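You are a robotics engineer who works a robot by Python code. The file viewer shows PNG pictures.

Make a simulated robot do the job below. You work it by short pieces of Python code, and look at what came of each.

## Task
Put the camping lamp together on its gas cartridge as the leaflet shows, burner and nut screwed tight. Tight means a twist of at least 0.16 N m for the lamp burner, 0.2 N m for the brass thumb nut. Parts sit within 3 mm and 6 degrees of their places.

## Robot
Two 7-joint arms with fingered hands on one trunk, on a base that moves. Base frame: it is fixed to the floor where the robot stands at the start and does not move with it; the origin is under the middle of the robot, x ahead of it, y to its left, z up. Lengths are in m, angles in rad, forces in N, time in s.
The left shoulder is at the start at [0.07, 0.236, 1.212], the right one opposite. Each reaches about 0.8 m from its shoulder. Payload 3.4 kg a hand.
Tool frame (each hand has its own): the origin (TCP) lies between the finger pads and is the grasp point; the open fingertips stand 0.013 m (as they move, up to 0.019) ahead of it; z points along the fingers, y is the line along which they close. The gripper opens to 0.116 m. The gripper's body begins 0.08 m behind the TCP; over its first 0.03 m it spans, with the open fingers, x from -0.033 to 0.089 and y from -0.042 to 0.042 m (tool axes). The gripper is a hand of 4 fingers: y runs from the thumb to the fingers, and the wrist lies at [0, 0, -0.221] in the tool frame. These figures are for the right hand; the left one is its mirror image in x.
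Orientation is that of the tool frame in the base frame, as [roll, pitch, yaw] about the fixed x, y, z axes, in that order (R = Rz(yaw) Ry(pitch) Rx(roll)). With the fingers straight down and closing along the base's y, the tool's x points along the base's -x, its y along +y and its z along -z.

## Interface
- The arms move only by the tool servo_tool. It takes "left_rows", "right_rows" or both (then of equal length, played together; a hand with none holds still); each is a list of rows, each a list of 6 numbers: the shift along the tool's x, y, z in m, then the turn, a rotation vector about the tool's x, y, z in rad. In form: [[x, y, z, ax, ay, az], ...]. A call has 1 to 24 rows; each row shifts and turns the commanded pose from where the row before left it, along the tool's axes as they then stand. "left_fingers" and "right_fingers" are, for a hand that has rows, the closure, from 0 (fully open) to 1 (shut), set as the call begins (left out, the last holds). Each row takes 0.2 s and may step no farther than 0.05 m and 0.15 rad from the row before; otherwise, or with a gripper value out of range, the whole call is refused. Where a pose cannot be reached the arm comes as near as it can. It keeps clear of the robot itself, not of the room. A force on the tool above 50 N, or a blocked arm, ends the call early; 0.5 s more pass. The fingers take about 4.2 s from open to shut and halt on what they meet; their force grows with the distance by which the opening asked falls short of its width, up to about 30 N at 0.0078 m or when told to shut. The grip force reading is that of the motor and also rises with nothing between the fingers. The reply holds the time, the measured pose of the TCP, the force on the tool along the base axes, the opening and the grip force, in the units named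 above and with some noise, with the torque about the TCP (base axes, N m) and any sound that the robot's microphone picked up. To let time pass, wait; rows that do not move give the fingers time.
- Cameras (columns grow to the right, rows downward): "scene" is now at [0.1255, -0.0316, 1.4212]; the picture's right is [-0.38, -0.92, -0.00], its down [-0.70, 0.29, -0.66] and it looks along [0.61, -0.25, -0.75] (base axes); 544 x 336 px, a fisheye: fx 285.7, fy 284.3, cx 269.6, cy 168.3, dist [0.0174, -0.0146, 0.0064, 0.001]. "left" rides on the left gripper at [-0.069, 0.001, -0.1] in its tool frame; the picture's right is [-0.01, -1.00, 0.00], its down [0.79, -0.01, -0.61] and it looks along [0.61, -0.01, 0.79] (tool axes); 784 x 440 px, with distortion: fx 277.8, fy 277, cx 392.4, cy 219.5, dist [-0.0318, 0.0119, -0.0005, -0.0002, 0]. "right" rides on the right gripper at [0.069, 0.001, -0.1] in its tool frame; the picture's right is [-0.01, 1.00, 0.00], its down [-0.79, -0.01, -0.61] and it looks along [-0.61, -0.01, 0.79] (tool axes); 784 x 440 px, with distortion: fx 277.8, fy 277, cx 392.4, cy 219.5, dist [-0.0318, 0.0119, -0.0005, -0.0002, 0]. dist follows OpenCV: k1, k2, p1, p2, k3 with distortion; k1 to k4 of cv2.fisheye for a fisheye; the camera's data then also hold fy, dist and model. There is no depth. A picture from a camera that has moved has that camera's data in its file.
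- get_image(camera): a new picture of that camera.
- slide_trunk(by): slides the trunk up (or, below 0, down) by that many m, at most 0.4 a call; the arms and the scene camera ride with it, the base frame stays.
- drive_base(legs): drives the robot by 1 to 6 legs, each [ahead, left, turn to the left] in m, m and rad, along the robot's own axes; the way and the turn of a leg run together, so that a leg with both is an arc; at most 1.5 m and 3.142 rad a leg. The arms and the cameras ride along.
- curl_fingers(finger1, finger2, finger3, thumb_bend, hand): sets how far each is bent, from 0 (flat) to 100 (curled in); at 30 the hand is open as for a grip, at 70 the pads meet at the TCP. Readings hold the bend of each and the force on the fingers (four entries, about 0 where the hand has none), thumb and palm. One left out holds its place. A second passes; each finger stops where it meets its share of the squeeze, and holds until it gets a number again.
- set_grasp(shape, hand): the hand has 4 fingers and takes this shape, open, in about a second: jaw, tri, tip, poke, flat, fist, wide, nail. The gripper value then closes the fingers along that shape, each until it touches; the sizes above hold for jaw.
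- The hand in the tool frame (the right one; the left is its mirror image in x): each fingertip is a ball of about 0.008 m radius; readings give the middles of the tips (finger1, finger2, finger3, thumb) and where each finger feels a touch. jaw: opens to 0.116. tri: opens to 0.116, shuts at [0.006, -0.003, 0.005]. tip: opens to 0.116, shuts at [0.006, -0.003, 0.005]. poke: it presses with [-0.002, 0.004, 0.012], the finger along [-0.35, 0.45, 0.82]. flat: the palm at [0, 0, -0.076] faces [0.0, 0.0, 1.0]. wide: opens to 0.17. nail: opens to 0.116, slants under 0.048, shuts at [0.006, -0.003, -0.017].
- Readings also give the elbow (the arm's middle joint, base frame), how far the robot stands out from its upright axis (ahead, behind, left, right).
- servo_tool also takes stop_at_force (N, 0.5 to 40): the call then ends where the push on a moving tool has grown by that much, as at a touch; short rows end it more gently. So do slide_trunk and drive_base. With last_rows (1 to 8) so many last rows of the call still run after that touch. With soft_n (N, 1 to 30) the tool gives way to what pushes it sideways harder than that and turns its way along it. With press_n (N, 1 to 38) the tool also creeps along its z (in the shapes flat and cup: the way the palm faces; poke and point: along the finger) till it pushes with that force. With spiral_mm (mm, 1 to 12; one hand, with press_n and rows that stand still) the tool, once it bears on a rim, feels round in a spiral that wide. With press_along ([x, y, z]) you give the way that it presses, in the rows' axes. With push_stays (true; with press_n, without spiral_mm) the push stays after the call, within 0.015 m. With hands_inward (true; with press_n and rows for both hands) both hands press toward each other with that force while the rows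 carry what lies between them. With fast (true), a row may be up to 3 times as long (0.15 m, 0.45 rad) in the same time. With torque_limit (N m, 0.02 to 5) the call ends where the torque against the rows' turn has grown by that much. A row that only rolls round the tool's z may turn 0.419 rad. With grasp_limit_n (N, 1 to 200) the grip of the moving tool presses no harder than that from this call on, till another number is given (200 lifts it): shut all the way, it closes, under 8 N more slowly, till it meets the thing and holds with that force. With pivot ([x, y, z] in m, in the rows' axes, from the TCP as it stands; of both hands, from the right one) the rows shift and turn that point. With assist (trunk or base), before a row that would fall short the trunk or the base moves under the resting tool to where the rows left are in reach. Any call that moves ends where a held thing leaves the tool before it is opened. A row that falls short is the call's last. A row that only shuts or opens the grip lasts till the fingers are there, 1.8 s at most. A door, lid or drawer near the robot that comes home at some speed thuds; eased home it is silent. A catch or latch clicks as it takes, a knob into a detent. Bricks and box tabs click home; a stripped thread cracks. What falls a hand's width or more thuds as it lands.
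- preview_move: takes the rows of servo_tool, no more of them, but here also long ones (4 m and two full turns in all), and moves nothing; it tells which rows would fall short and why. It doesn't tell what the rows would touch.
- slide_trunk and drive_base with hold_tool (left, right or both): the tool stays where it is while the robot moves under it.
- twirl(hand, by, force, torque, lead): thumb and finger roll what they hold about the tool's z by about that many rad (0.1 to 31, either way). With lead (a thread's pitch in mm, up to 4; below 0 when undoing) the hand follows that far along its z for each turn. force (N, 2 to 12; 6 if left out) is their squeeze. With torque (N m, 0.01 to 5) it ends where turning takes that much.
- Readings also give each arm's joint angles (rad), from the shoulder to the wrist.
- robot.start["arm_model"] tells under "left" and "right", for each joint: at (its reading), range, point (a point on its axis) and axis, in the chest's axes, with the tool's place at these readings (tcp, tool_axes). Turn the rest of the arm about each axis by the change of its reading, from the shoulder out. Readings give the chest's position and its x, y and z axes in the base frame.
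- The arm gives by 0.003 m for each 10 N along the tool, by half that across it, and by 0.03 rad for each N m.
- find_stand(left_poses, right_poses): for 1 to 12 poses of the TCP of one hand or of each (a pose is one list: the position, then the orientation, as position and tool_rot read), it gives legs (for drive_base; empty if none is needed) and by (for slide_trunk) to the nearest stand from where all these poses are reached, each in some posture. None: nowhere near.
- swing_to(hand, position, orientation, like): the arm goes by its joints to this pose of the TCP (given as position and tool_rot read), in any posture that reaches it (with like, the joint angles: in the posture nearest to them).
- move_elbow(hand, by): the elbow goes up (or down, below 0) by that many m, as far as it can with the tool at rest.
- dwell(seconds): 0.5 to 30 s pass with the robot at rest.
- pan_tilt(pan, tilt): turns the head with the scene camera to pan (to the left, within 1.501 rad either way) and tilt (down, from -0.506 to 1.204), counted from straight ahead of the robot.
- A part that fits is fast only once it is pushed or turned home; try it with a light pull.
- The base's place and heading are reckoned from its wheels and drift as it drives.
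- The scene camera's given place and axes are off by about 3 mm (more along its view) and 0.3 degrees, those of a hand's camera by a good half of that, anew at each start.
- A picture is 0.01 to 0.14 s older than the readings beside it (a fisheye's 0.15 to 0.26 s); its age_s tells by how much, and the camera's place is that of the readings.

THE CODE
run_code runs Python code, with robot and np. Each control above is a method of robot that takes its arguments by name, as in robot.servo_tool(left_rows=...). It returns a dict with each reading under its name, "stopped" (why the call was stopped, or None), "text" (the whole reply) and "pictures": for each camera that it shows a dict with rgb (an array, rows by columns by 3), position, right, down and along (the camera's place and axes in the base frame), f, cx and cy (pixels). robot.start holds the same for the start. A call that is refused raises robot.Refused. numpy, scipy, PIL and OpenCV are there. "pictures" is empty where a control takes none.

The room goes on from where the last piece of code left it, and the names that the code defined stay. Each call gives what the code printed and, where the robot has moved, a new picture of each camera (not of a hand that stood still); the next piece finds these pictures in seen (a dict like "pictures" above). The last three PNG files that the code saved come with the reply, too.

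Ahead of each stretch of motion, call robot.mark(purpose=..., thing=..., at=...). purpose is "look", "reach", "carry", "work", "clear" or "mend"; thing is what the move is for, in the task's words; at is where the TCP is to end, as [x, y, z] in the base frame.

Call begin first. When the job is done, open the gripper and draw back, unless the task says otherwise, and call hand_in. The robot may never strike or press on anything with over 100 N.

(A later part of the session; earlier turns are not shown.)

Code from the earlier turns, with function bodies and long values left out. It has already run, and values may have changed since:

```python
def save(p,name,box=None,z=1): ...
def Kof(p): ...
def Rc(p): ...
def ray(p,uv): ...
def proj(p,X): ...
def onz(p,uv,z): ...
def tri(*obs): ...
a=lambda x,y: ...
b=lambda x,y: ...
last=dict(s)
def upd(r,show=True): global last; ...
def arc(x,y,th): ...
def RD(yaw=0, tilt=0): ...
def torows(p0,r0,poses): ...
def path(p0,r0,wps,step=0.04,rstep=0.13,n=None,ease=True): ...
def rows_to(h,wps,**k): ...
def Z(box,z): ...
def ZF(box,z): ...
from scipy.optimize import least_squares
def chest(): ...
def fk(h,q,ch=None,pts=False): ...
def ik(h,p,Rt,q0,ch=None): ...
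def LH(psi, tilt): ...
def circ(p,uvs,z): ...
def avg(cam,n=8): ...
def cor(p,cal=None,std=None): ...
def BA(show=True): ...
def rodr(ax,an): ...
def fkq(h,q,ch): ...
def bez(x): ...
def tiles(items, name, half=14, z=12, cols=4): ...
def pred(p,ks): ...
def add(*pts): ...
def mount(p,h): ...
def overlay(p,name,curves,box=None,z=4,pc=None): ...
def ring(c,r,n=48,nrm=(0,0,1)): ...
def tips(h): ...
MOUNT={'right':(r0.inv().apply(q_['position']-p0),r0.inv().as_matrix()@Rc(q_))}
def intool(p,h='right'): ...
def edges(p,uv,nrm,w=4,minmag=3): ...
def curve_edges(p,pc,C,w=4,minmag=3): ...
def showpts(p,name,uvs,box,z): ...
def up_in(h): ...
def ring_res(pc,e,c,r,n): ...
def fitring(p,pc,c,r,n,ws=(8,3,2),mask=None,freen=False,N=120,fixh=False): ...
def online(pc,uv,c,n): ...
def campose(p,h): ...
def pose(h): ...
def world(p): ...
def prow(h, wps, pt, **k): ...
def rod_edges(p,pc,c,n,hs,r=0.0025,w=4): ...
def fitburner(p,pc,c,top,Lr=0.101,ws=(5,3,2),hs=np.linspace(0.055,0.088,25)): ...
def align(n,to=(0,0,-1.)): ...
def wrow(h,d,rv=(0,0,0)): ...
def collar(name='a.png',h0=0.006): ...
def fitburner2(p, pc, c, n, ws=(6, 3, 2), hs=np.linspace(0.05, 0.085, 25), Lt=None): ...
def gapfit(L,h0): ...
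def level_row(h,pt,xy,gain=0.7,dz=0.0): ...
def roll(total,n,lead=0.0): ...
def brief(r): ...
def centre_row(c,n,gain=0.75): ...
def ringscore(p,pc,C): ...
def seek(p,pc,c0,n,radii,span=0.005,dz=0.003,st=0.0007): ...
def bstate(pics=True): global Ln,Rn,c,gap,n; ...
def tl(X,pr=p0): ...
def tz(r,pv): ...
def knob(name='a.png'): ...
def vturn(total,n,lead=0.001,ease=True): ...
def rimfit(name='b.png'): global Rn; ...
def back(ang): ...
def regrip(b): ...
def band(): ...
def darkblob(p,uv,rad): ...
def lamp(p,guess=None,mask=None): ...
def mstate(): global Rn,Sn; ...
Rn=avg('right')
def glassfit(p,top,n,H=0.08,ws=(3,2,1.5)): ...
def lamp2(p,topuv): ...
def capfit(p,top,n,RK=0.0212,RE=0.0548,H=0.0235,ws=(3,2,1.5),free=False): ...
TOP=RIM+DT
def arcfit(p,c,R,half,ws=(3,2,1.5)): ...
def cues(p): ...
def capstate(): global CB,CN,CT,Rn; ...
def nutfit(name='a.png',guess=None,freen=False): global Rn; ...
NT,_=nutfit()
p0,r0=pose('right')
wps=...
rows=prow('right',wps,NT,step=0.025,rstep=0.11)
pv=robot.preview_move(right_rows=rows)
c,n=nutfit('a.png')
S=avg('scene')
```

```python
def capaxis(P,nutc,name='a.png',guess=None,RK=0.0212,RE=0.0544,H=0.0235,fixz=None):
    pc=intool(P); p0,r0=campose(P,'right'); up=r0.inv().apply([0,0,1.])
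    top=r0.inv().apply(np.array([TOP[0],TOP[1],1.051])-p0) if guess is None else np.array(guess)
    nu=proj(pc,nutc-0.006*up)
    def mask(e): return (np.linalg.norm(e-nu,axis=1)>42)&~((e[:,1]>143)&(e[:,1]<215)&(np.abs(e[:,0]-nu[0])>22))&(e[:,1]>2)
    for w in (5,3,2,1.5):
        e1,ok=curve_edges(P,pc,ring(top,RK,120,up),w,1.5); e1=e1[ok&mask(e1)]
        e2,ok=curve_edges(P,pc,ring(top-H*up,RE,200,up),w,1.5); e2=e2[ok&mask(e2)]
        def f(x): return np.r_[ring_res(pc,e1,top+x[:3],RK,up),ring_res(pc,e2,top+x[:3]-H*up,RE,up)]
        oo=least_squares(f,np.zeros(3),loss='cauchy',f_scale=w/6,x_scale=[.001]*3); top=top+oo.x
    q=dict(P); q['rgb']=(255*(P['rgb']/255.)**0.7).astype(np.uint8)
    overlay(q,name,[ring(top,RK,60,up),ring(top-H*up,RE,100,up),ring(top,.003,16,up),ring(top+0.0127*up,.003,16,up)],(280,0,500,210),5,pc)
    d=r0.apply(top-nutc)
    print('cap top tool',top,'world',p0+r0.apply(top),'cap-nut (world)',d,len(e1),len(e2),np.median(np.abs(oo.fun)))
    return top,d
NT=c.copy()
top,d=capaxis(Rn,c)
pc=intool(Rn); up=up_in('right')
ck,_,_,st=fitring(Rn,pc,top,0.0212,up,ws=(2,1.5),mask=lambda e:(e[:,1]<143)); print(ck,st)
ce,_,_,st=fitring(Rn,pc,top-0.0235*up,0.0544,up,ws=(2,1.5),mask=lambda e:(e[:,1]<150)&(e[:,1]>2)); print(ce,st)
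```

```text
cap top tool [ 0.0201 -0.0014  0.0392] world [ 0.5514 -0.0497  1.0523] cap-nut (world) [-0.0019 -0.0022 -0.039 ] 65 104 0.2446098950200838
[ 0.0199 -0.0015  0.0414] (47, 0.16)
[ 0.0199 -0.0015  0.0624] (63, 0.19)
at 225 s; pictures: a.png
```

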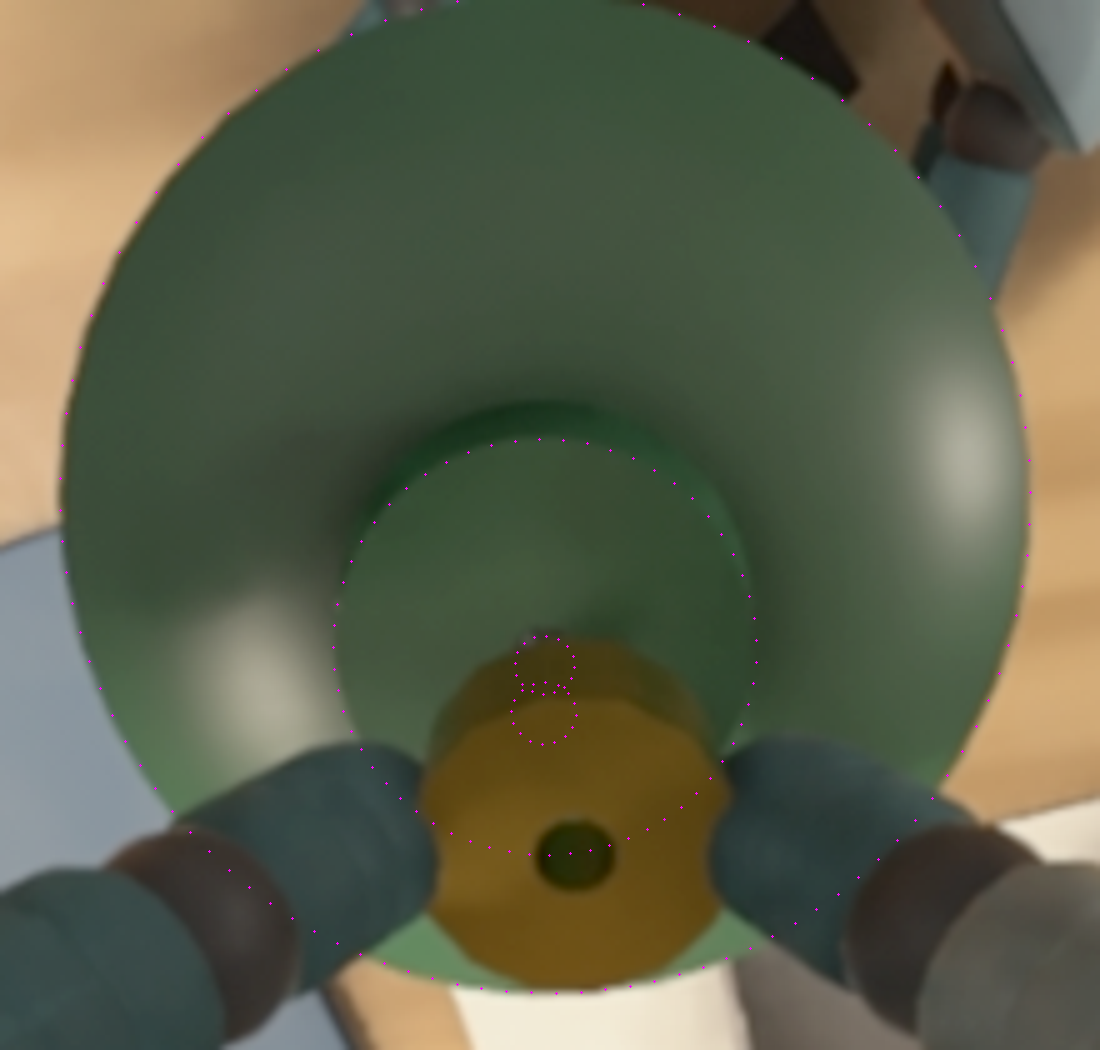

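```python
dd=np.r_[d[:2]*0.85,-0.010]
rows=[wrow('right',dd*[0.5,0.5,0.25]),wrow('right',dd*[0.4,0.4,0.4]),wrow('right',dd*[0.1,0.1,0.35])]
r=upd(robot.servo_tool(right_rows=rows,stop_at_force=3))
c,n=nutfit('b.png'); top,d=capaxis(Rn,c)
S=avg('scene'); p0,r0=campose(Rn,'right'); cw=p0+r0.apply(c); tw=p0+r0.apply(top)
overlay(S,'c.png',[ring(cw,.0128,30),ring(cw-[0,0,.013],.0128,30),cw,ring(tw,.0212,40),tw,tw+[0,0,.0125]],(190,165,250,225),15)
```

```text
t 226.4 stopped: None {'right_touch': [[0.0195, 0.0133, 0.0045], None, None, [0.0182, -0.0107, 0.0039]], "right joints allow a turn about the tool's z of": [6.283, -0.175]}
  L [ 0.547  -0.0392  0.855 ] [-3.128  1.421  2.03 ] F [0.5, -0.7, -0.7] T [-0.14, -0.05, -0.01] gap 0.1023 grip 24.8 ff [25.3, 22.3, 21.8, 0.0, 27.3, 0.0] q 
  R [ 0.5707 -0.0553  1.0823] [ 3.139 -0.002  2.852] F [0.1, -0.6, -0.3] T [0.01, -0.03, 0.04] gap 0.0124 grip 11.9 ff [11.4, 0.0, 0.0, 0.0, 11.4, 0.0] q [1.676, 0.543, -1.396, 1.881, -1.414, 1.756, -2.794]
nut [0.0189 0.0014 0.0004] [-0.0004  0.0036 -1.    ] (85, 0.24) world [ 0.5522 -0.0506  1.0819]
cap top tool [0.0187 0.0017 0.0294] world [ 0.5525 -0.0503  1.0529] cap-nut (world) [ 0.0003  0.0003 -0.029 ] 54 122 0.20606384519533294
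at 226 s; pictures: scene, right, b.png, a.png, c.png
```

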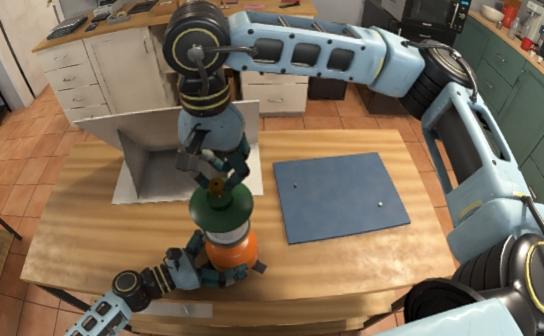

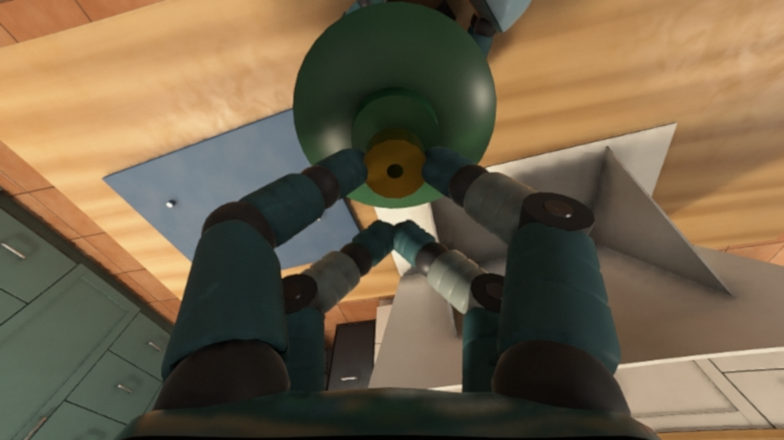

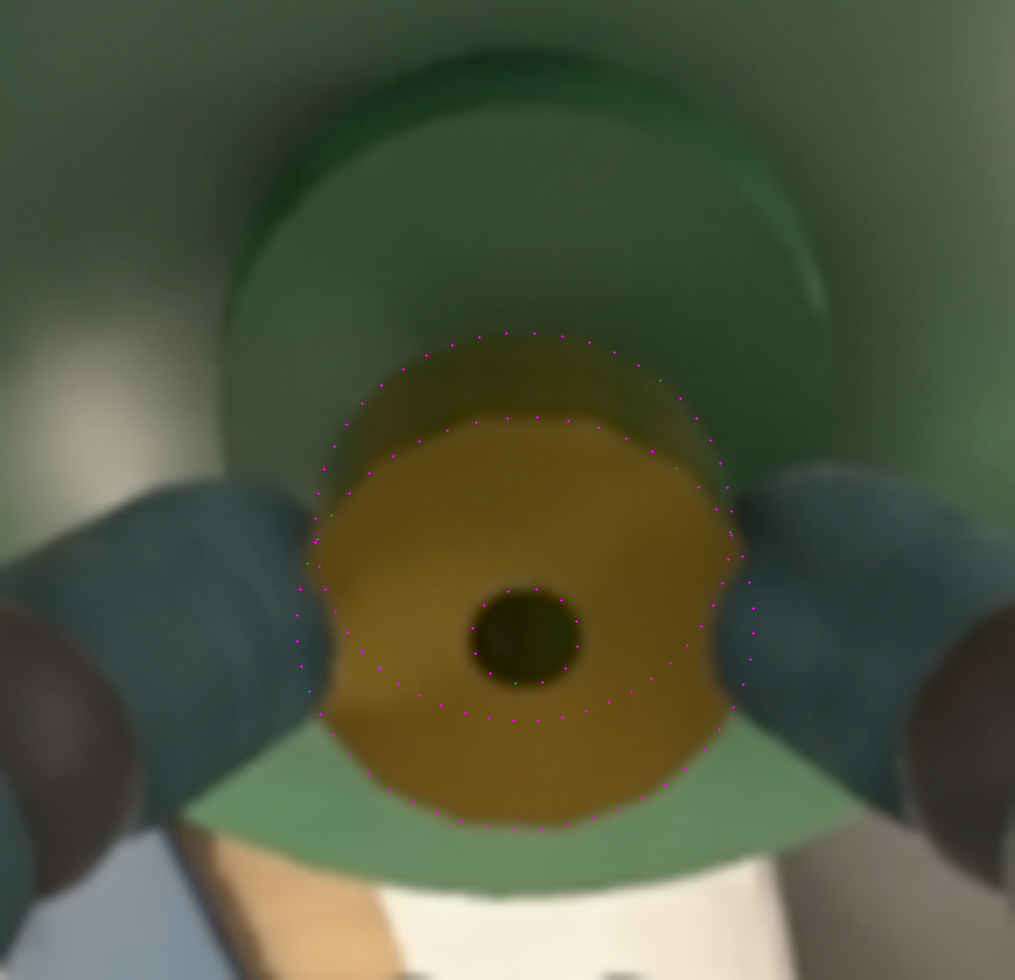

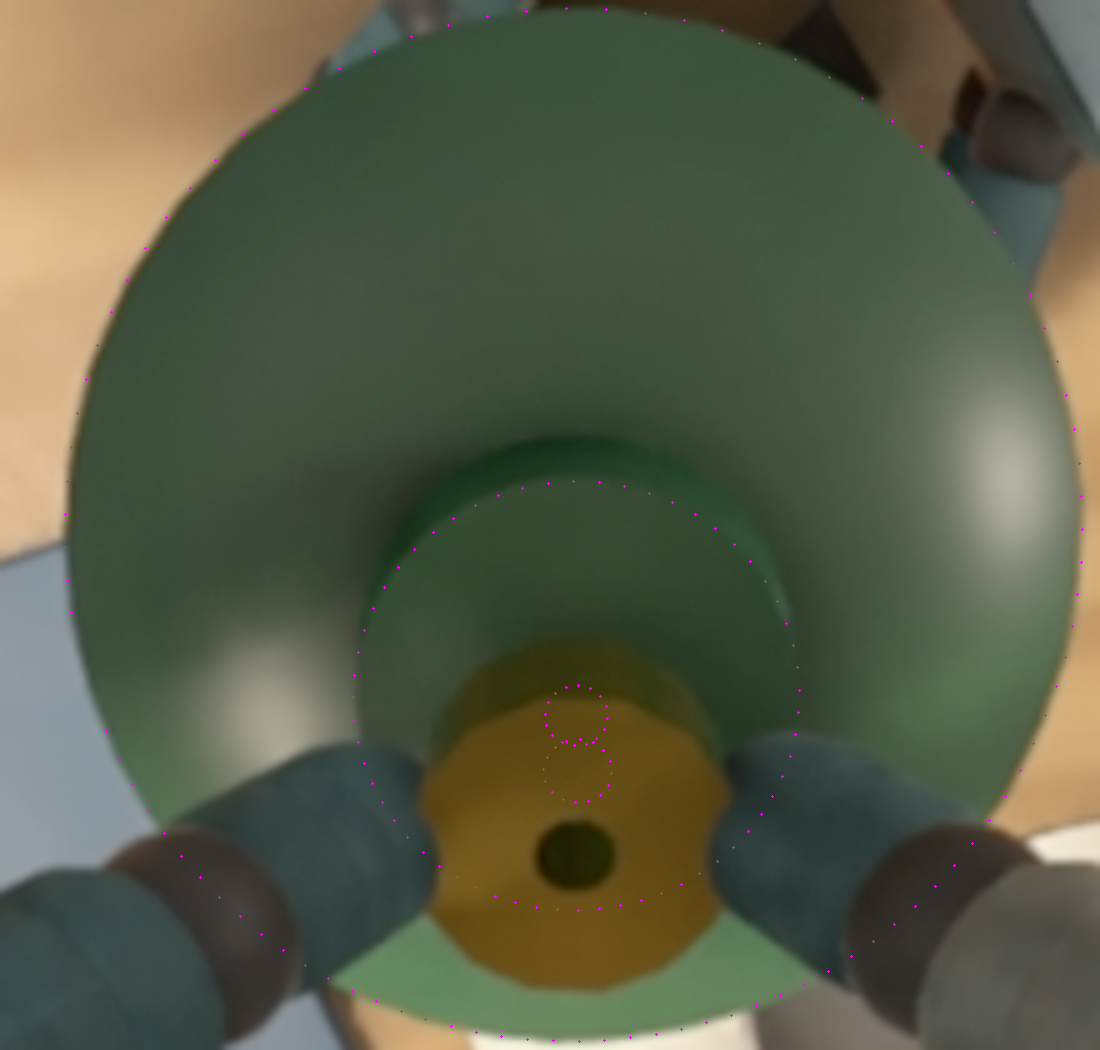

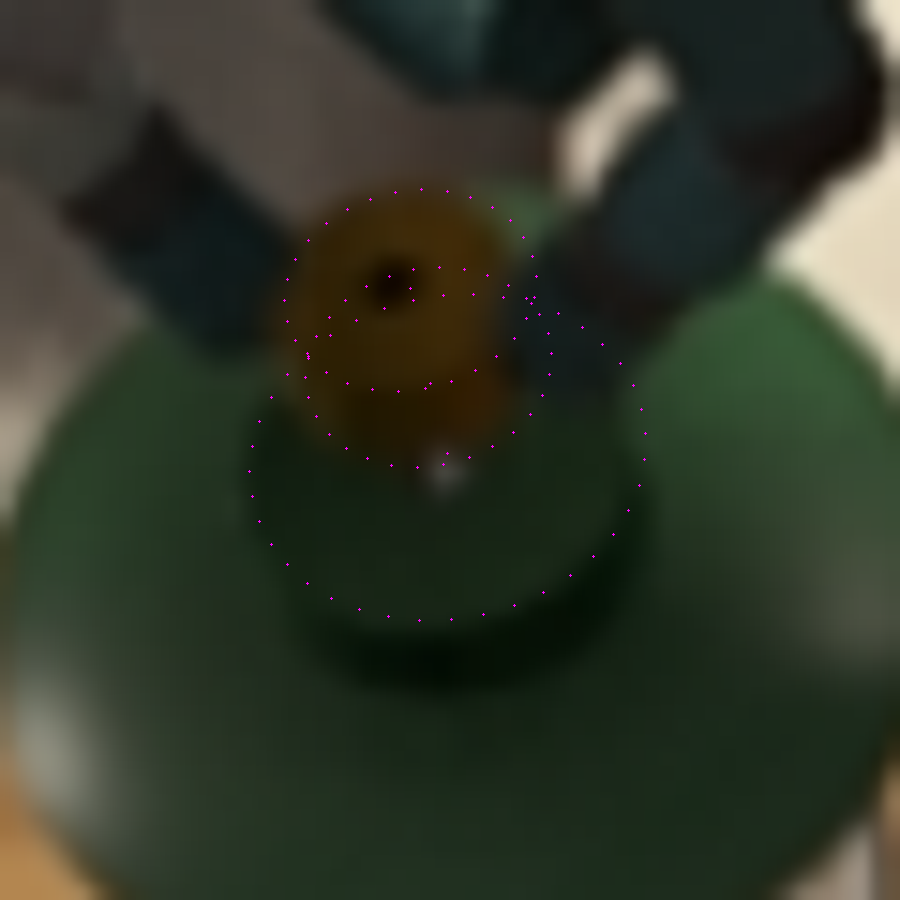

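```python
print(MOUNT)
S=avg('scene'); print(S['age_s'] if 'age_s' in S else S.keys())
c,n=nutfit('b.png'); top,d=capaxis(Rn,c)
p0,r0=campose(Rn,'right'); cw=p0+r0.apply(c); tw=p0+r0.apply(top)
ax=np.array([[tw[0],tw[1],z] for z in np.arange(0.82,1.1,0.005)])
tips=np.array(last['right_fingertips']) if 'right_fingertips' in last else None
print([k for k in last.keys()])
overlay(S,'c.png',[ring(cw,.0128,30),cw,ring(tw,.0212,40),ring(tw-[0,0,.0235],.0544,80),ring([tw[0],tw[1],0.9627],.047,60),ax],(170,140,280,290),7)
```

```text
{'right': (array([ 0.0699,  0.001 , -0.098 ]), array([[-0.0088, -0.7944, -0.6073],
       [ 1.    , -0.0071, -0.0053],
       [-0.0001, -0.6074,  0.7944]])), 'left': (array([-0.0689,  0.0016, -0.1002]), array([[-0.0104,  0.7945,  0.6071],
       [-0.9999, -0.0072, -0.0077],
       [-0.0017, -0.6072,  0.7946]]))}
0.187
nut [0.0189 0.0014 0.0004] [-0.0004  0.0036 -1.    ] (83, 0.24) world [ 0.5522 -0.0506  1.0819]
cap top tool [0.0187 0.0017 0.0294] world [ 0.5525 -0.0503  1.0529] cap-nut (world) [ 0.0003  0.0003 -0.029 ] 52 122 0.21024796456247785
['stopped', 'text', 'time_s', 'left_position', 'left_tool_rot', 'left_contact_force', 'left_wrist_torque', 'left_finger_gap', 'left_grip_force', 'left_shape', 'left_bend', 'left_finger forces', 'left_fingertips', 'left_joint angles', 'left_elbow', 'right_position', 'right_tool_rot', 'right_contact_force', 'right_wrist_torque', 'right_finger_gap', 'right_grip_force', 'right_shape', 'right_bend', 'right_finger forces', 'right_fingertips', 'right_joint angles', 'right_elbow', 'trunk travel left (down, up)', 'robot x, y, heading', 'stands out', 'chest position', 'chest axes', 'head pan, tilt', 'pictures', 'arm_model', "left joints allow a turn about the tool's z of", "right joints allow a turn about the tool's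 z of", 'left_mean force', 'left_touch', 'right_mean force', 'right_touch', 'stopped in row 9 (right hand)', 'stopped in row 17 (right hand)', 'stopped in row 24 (right hand)', 'stopped in row 11 (right hand)', 'stopped in row 15 (right hand)']
at 226 s; pictures: b.png, a.png, c.png
```

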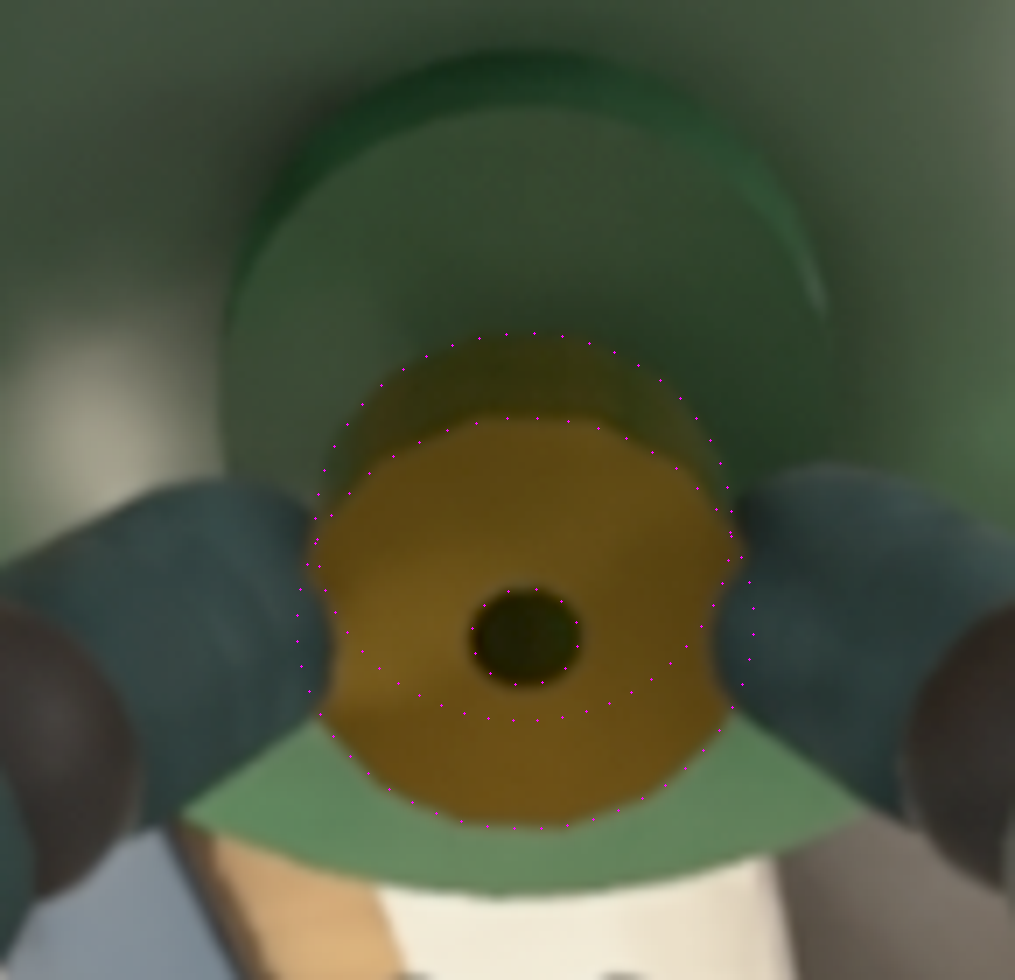

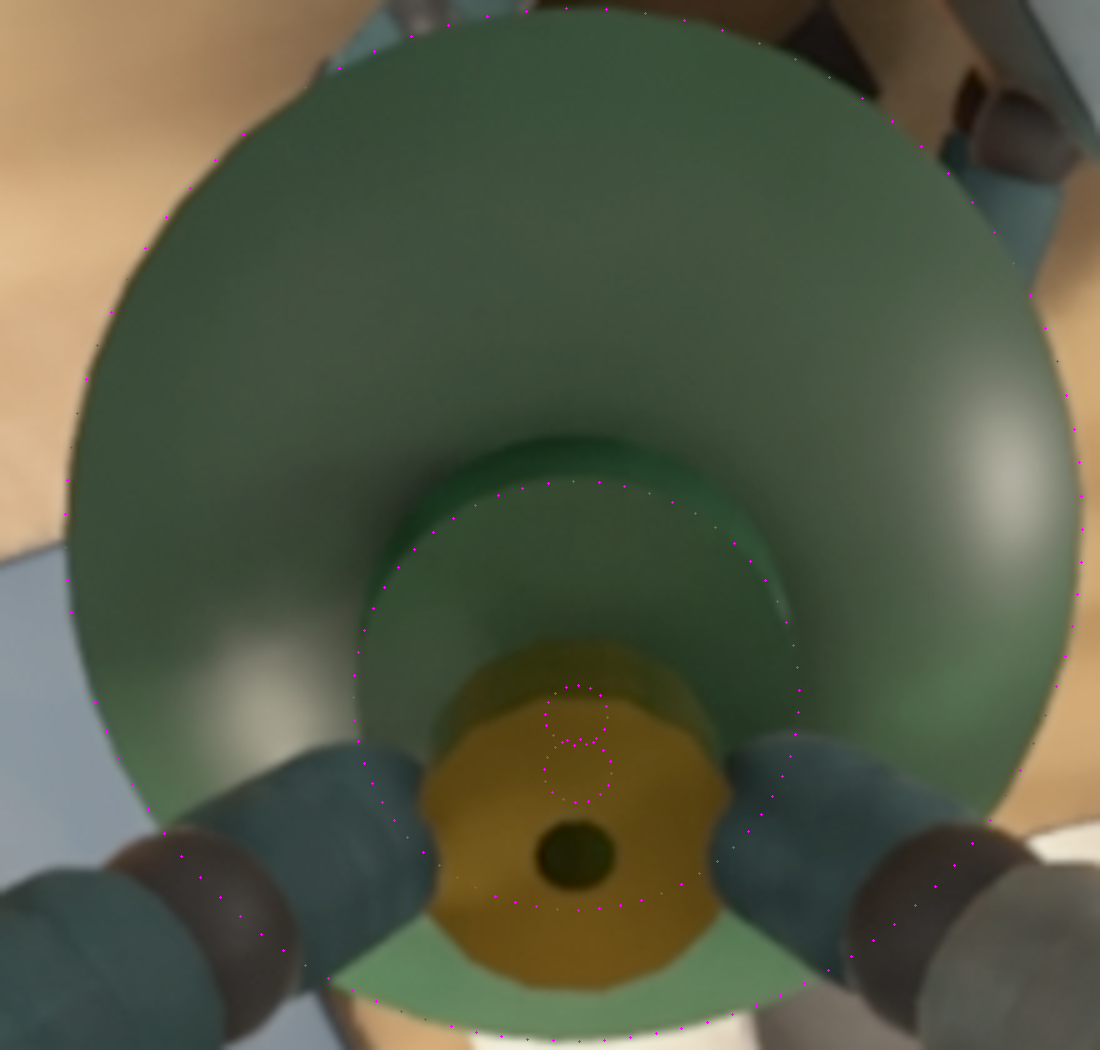

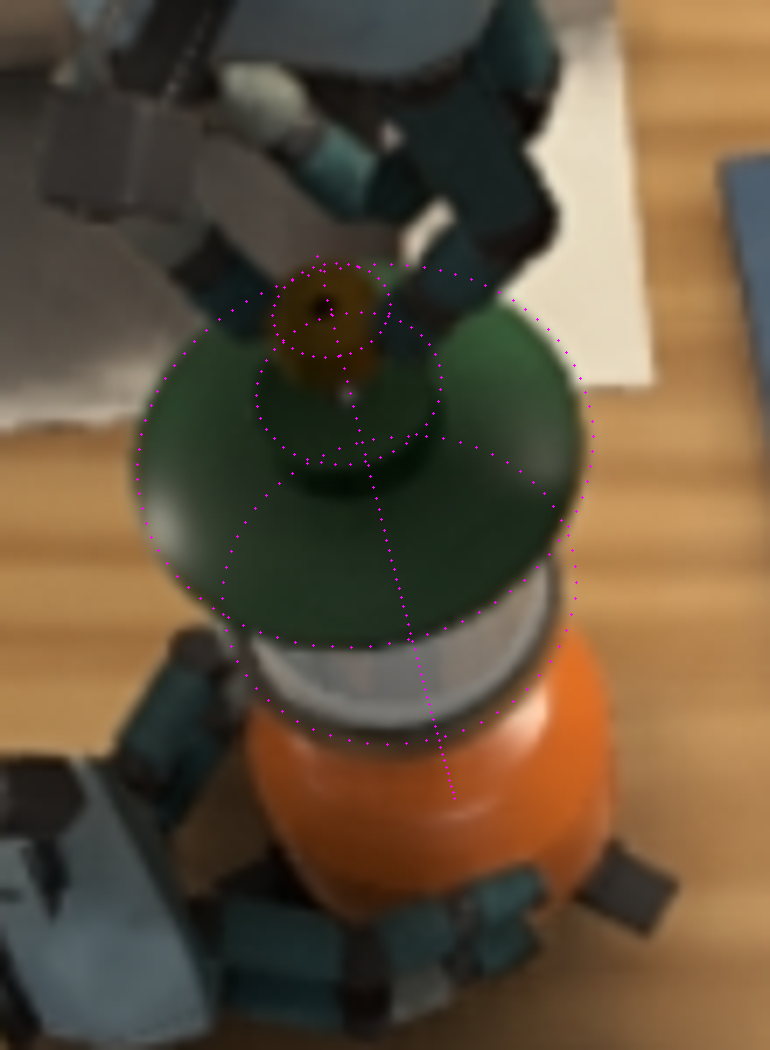

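```python
NT=np.array([0.0189,0.0014,0.0003]); NC=NT+[0,0,0.0065]
rows=[wrow('right',(0.00008,0.00008,-0.0015))]*2+[wrow('right',(0,0,-0.001))]*10
r=upd(robot.servo_tool(right_rows=rows,stop_at_force=2.5))
print(r['text'][:300])
c,n=nutfit('b.png',freen=True); c,n=nutfit('b.png'); top,d=capaxis(Rn,c)
```

```text
t 229.3 stopped: None {'right_touch': [[0.0191, 0.0126, 0.0038], None, None, [0.0178, -0.0115, 0.0045]], "right joints allow a turn about the tool's z of": [6.283, -0.175]}
  L [ 0.547  -0.0392  0.8549] [3.14  1.423 2.013] F [-0.9, 0.4, -1.0] T [-0.06, -0.03, 0.0] gap 0.1023 grip 24.9 ff [25.7, 22.0, 21.8, 0.0, 27.1, 0.1] q 
  R [ 0.5693 -0.0537  1.069 ] [ 3.139 -0.002  2.852] F [0.4, -0.5, 0.5] T [0.01, 0.0, 0.0] gap 0.0122 grip 11.7 ff [11.3, 0.0, 0.1, 0.0, 11.2, 0.0] q [1.655, 0.545, -1.412, 1.892, -1.438, 1.735, -2.791]
time_s: 229.3
left_position: [0.547, -0.0392, 0.8549]
left_tool_rot: [3.14, 1.423, 2.013]
left_contact_force: [-0.9, 0.4, -1.0]
left_wrist_torque: [-0.06, -0.03, 0.0]
left_finger_gap: 0.1023
left_grip_force: 24.9
left_shape: wide
left_bend: [34.0, 35.0, 37.0, 35.0]
left_finger forces: [25.7, 22.0, 2
nut [0.019  0.0011 0.0001] [ 0.0044 -0.0169 -0.9998] (87, 0.23) world [ 0.5506 -0.0493  1.0695]
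nut [0.019  0.0012 0.0001] [ 0.0022  0.0042 -1.    ] (85, 0.24) world [ 0.5506 -0.0492  1.0695]
cap top tool [0.0185 0.0011 0.0164] world [ 0.5511 -0.0494  1.0532] cap-nut (world) [ 0.0005 -0.0001 -0.0163] 50 123 0.23002704431264792
at 229 s; pictures: scene, right, b.png, a.png
```

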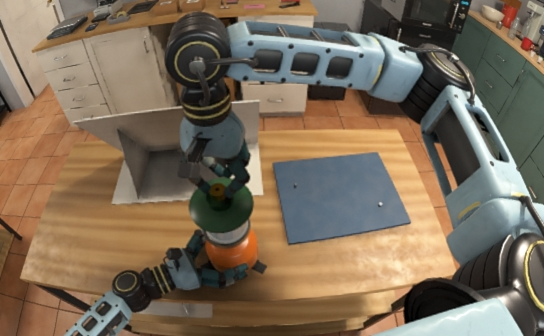

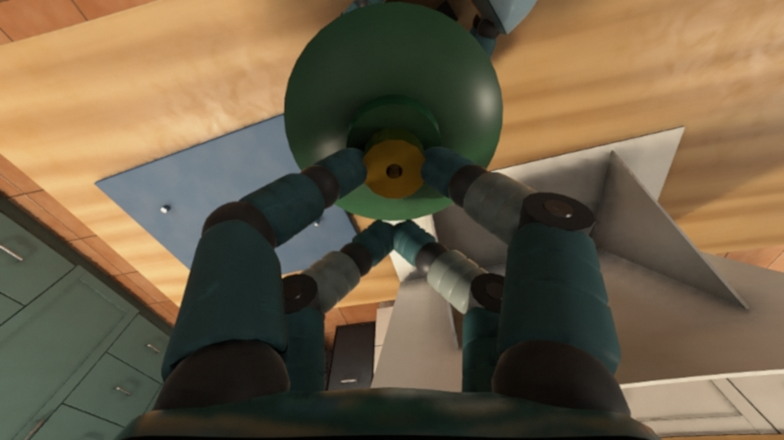

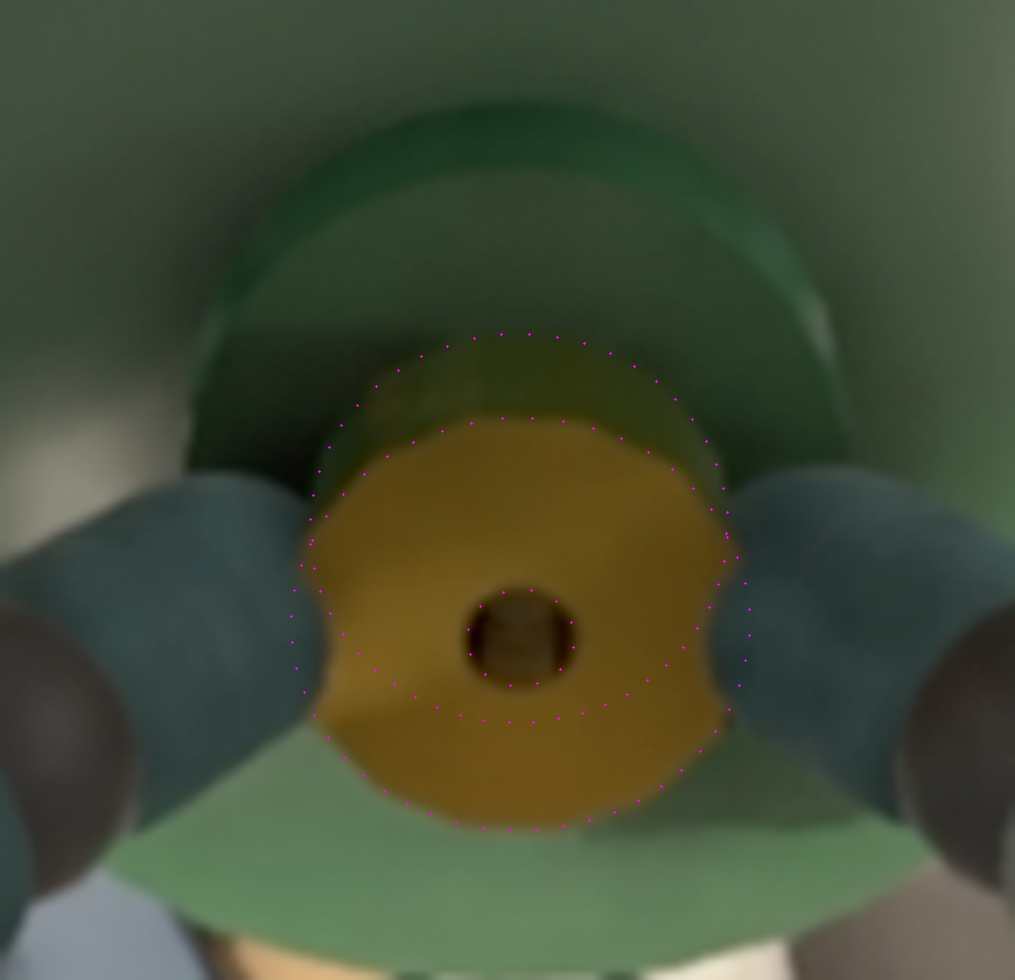

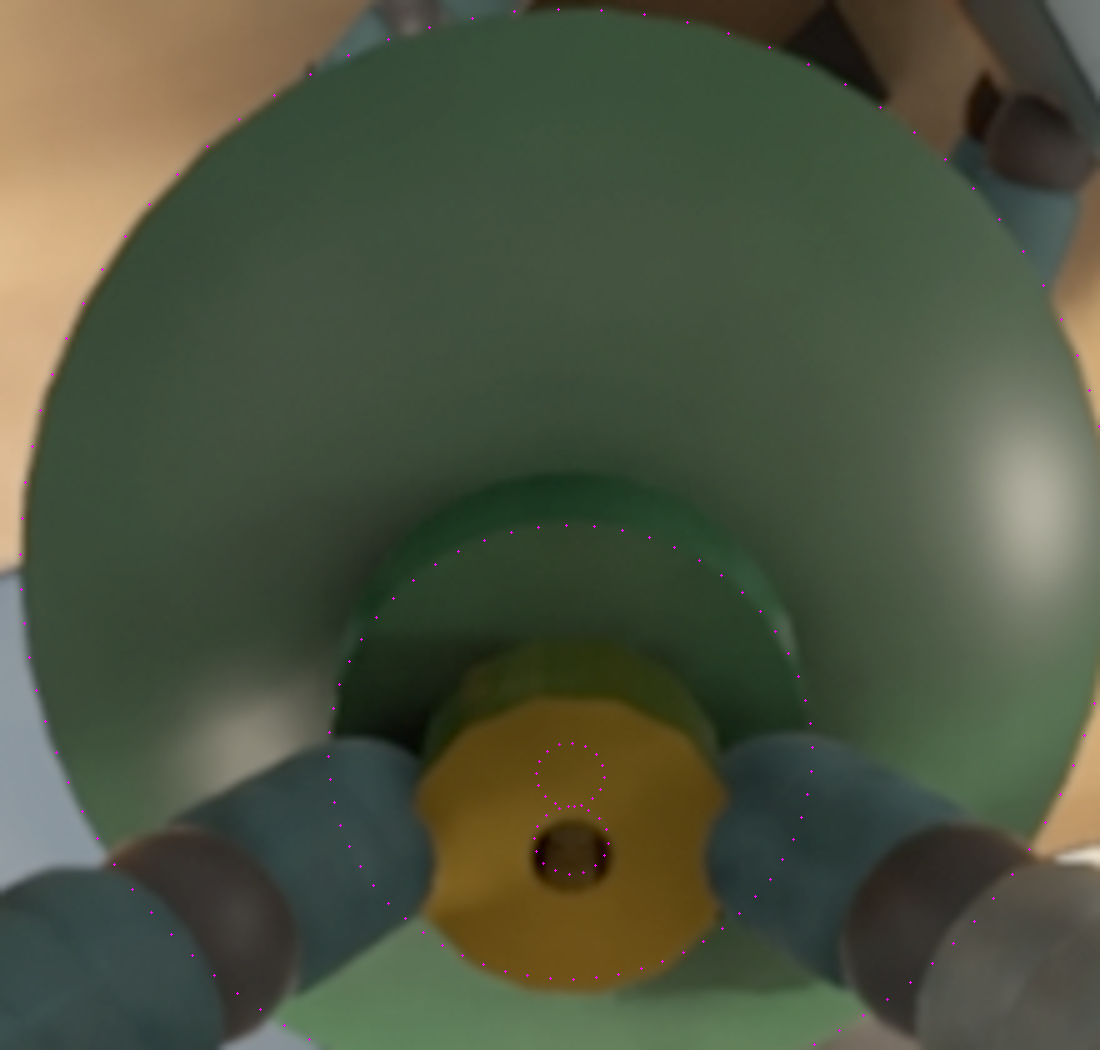

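```python
NP=[0.0188,0.0012,0.006]
p0,r0=pose('right'); AX=p0+r0.apply(NP); print(AX)
robot.mark(purpose='work',thing='brass thumb nut',at=[float(x) for x in AX-RD(0.45).apply(NP)-[0,0,0.001]])
r=upd(robot.servo_tool(right_rows=[[0,0,0,0,0,0.07]]+[[0,0,0,0,0,0.149]]*23,pivot=NP,press_n=2.5,torque_limit=0.12))
print(tz(r,NP), [ (k,v) for k,v in r.items() if 'sound' in k or 'stopped' in k])
c,n=nutfit('b.png',freen=True); c,n=nutfit('b.png'); top,d=capaxis(Rn,c)
```

```text
[ 0.5508 -0.0492  1.0636]
t 234.8 stopped: None {'right_touch': [[0.0192, 0.0131, 0.0042], None, None, [0.018, -0.0115, 0.0048]], "right joints allow a turn about the tool's z of": [2.269, -3.84]}
  L [ 0.5469 -0.0392  0.8549] [3.139 1.423 2.013] F [-0.7, -1.3, -0.6] T [-0.06, -0.07, 0.04] gap 0.1023 grip 25.5 ff [25.6, 21.8, 21.9, 0.0, 27.2, 0.0] q 
  R [ 0.5388 -0.0359  1.0662] [ 3.14  -0.002 -0.636] F [2.2, -0.7, 2.4] T [0.01, -0.06, 0.06] gap 0.0122 grip 11.5 ff [11.8, 0.1, 0.1, 0.0, 12.5, 0.0] q [1.761, 0.482, -1.517, 1.934, -1.363, 1.644, 0.801]
(np.float64(0.043), 0.04) [('stopped', None)]
nut [ 0.0193  0.0011 -0.0005] [ 0.002   0.0005 -1.    ] (91, 0.24) world [ 0.5519 -0.0492  1.0679]
nut [ 0.0194  0.0011 -0.0006] [-0.      0.0026 -1.    ] (90, 0.26) world [ 0.552  -0.0493  1.068 ]
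cap top tool [0.0187 0.0012 0.0145] world [ 0.5513 -0.049   1.0529] cap-nut (world) [-0.0007  0.0003 -0.0151] 45 124 0.24625142203426686
at 235 s; pictures: scene, right, b.png, a.png
```

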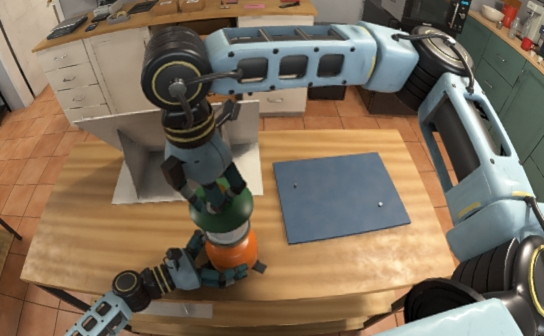

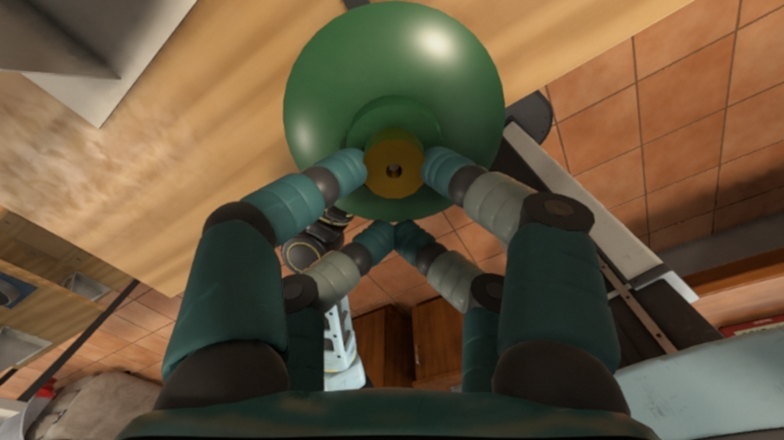

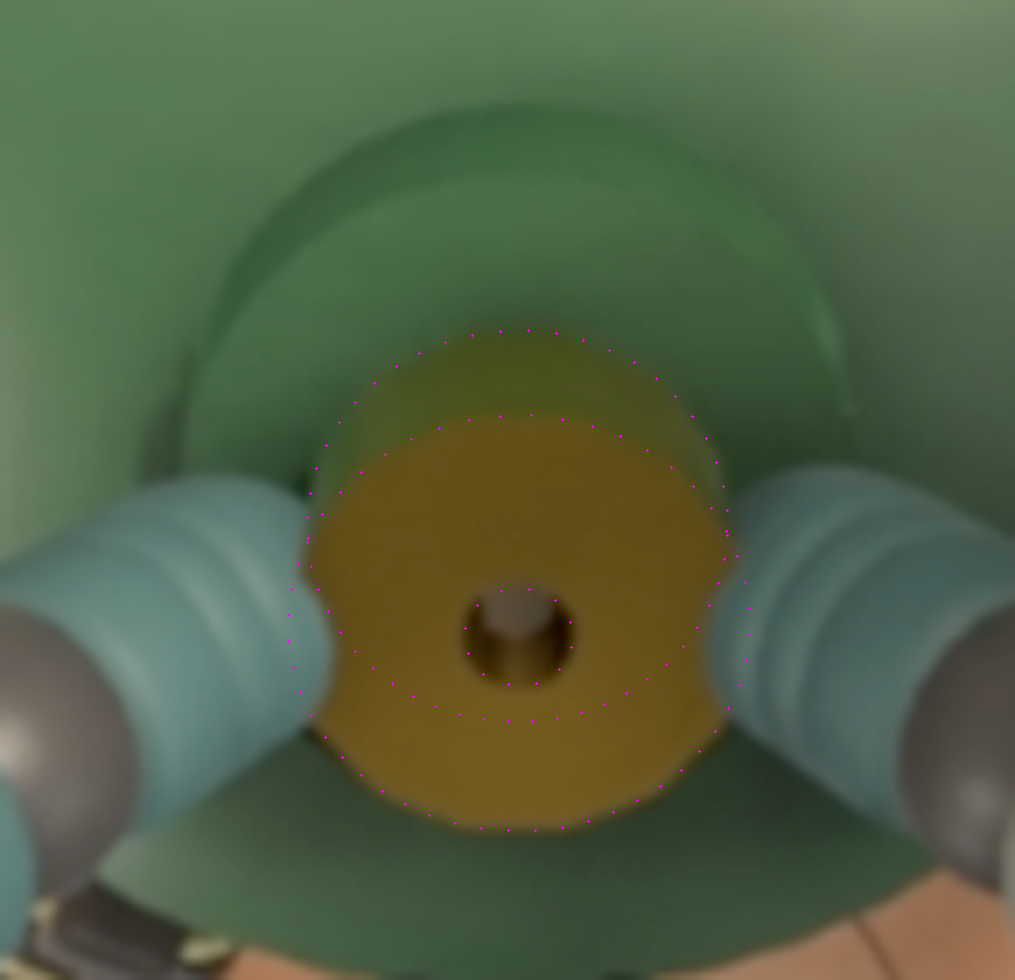

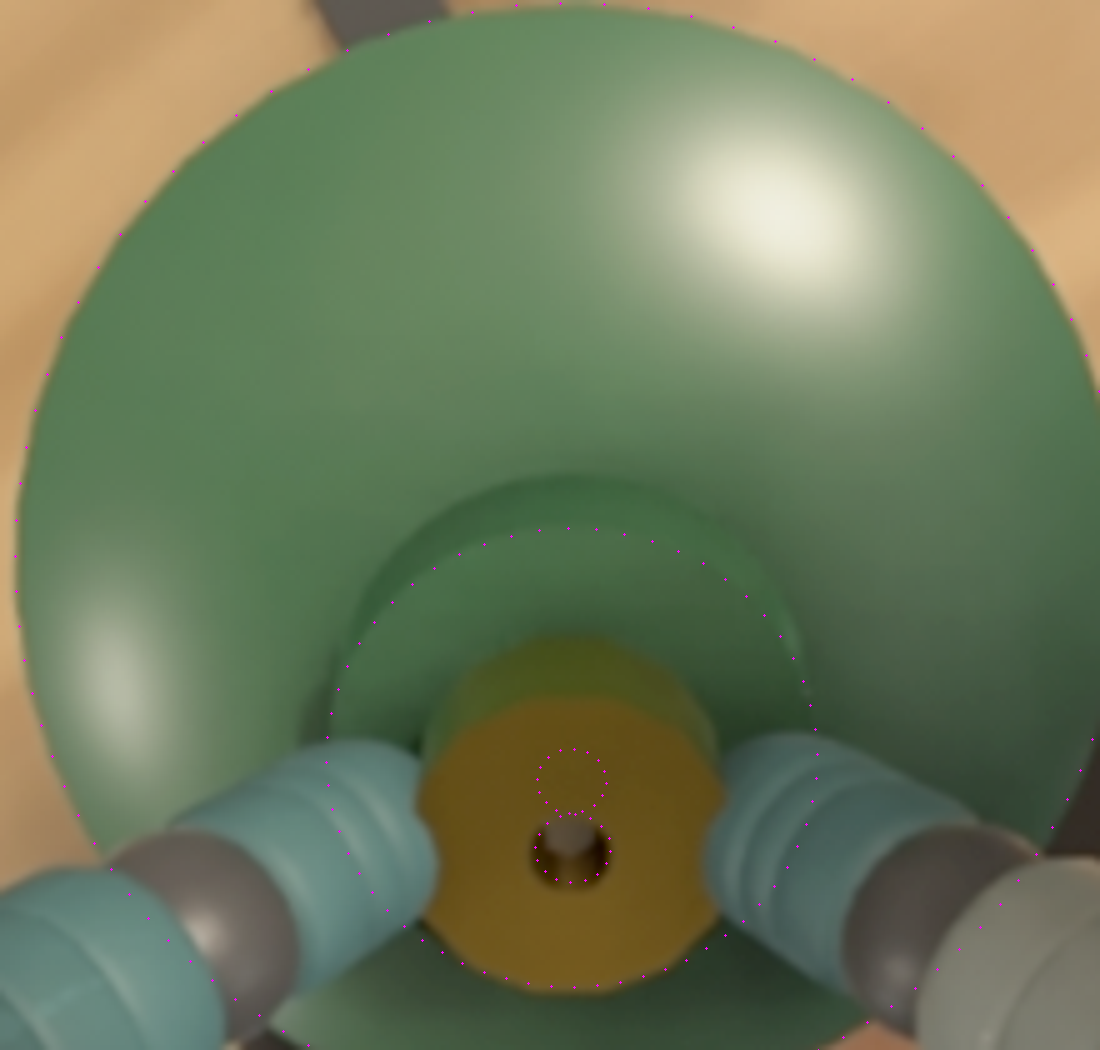

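```python
r=upd(robot.servo_tool(right_rows=[[0,0,0,0,0,0.149]]*13+[[0,0,0,0,0,0.07]],pivot=NP,press_n=2.5,torque_limit=0.12))
print(tz(r,NP), [ (k,v) for k,v in r.items() if 'sound' in k or 'stopped' in k])
c,n=nutfit('b.png'); top,d=capaxis(Rn,c)
```

```text
t 238.3 stopped: None {'right_touch': [[0.0189, 0.0128, 0.0036], None, None, [0.0182, -0.0115, 0.0046]], "right joints allow a turn about the tool's z of": [0.349, -5.585]}
  L [ 0.5469 -0.0392  0.8549] [3.141 1.423 2.013] F [0.3, -0.1, -0.8] T [-0.13, -0.05, -0.03] gap 0.1023 grip 25.8 ff [25.8, 22.0, 21.7, 0.1, 27.2, 0.1] q 
  R [ 0.5688 -0.0398  1.0662] [ 3.138 -0.005 -2.649] F [1.5, 0.4, 2.5] T [-0.05, 0.0, 0.03] gap 0.0121 grip 11.6 ff [12.3, 0.0, 0.0, 0.0, 12.0, 0.1] q [1.845, 0.501, -1.627, 1.847, -1.314, 1.578, 2.686]
(np.float64(0.025), -0.03) [('stopped', None)]
nut [ 0.0188  0.001  -0.0003] [ 0.0047  0.0042 -1.    ] (92, 0.24) world [ 0.552  -0.0478  1.0675]
cap top tool [0.0186 0.0011 0.0138] world [ 0.552  -0.0477  1.0534] cap-nut (world) [ 0.      0.0002 -0.0141] 47 125 0.2399511991430507
at 238 s; pictures: scene, right, b.png, a.png
```

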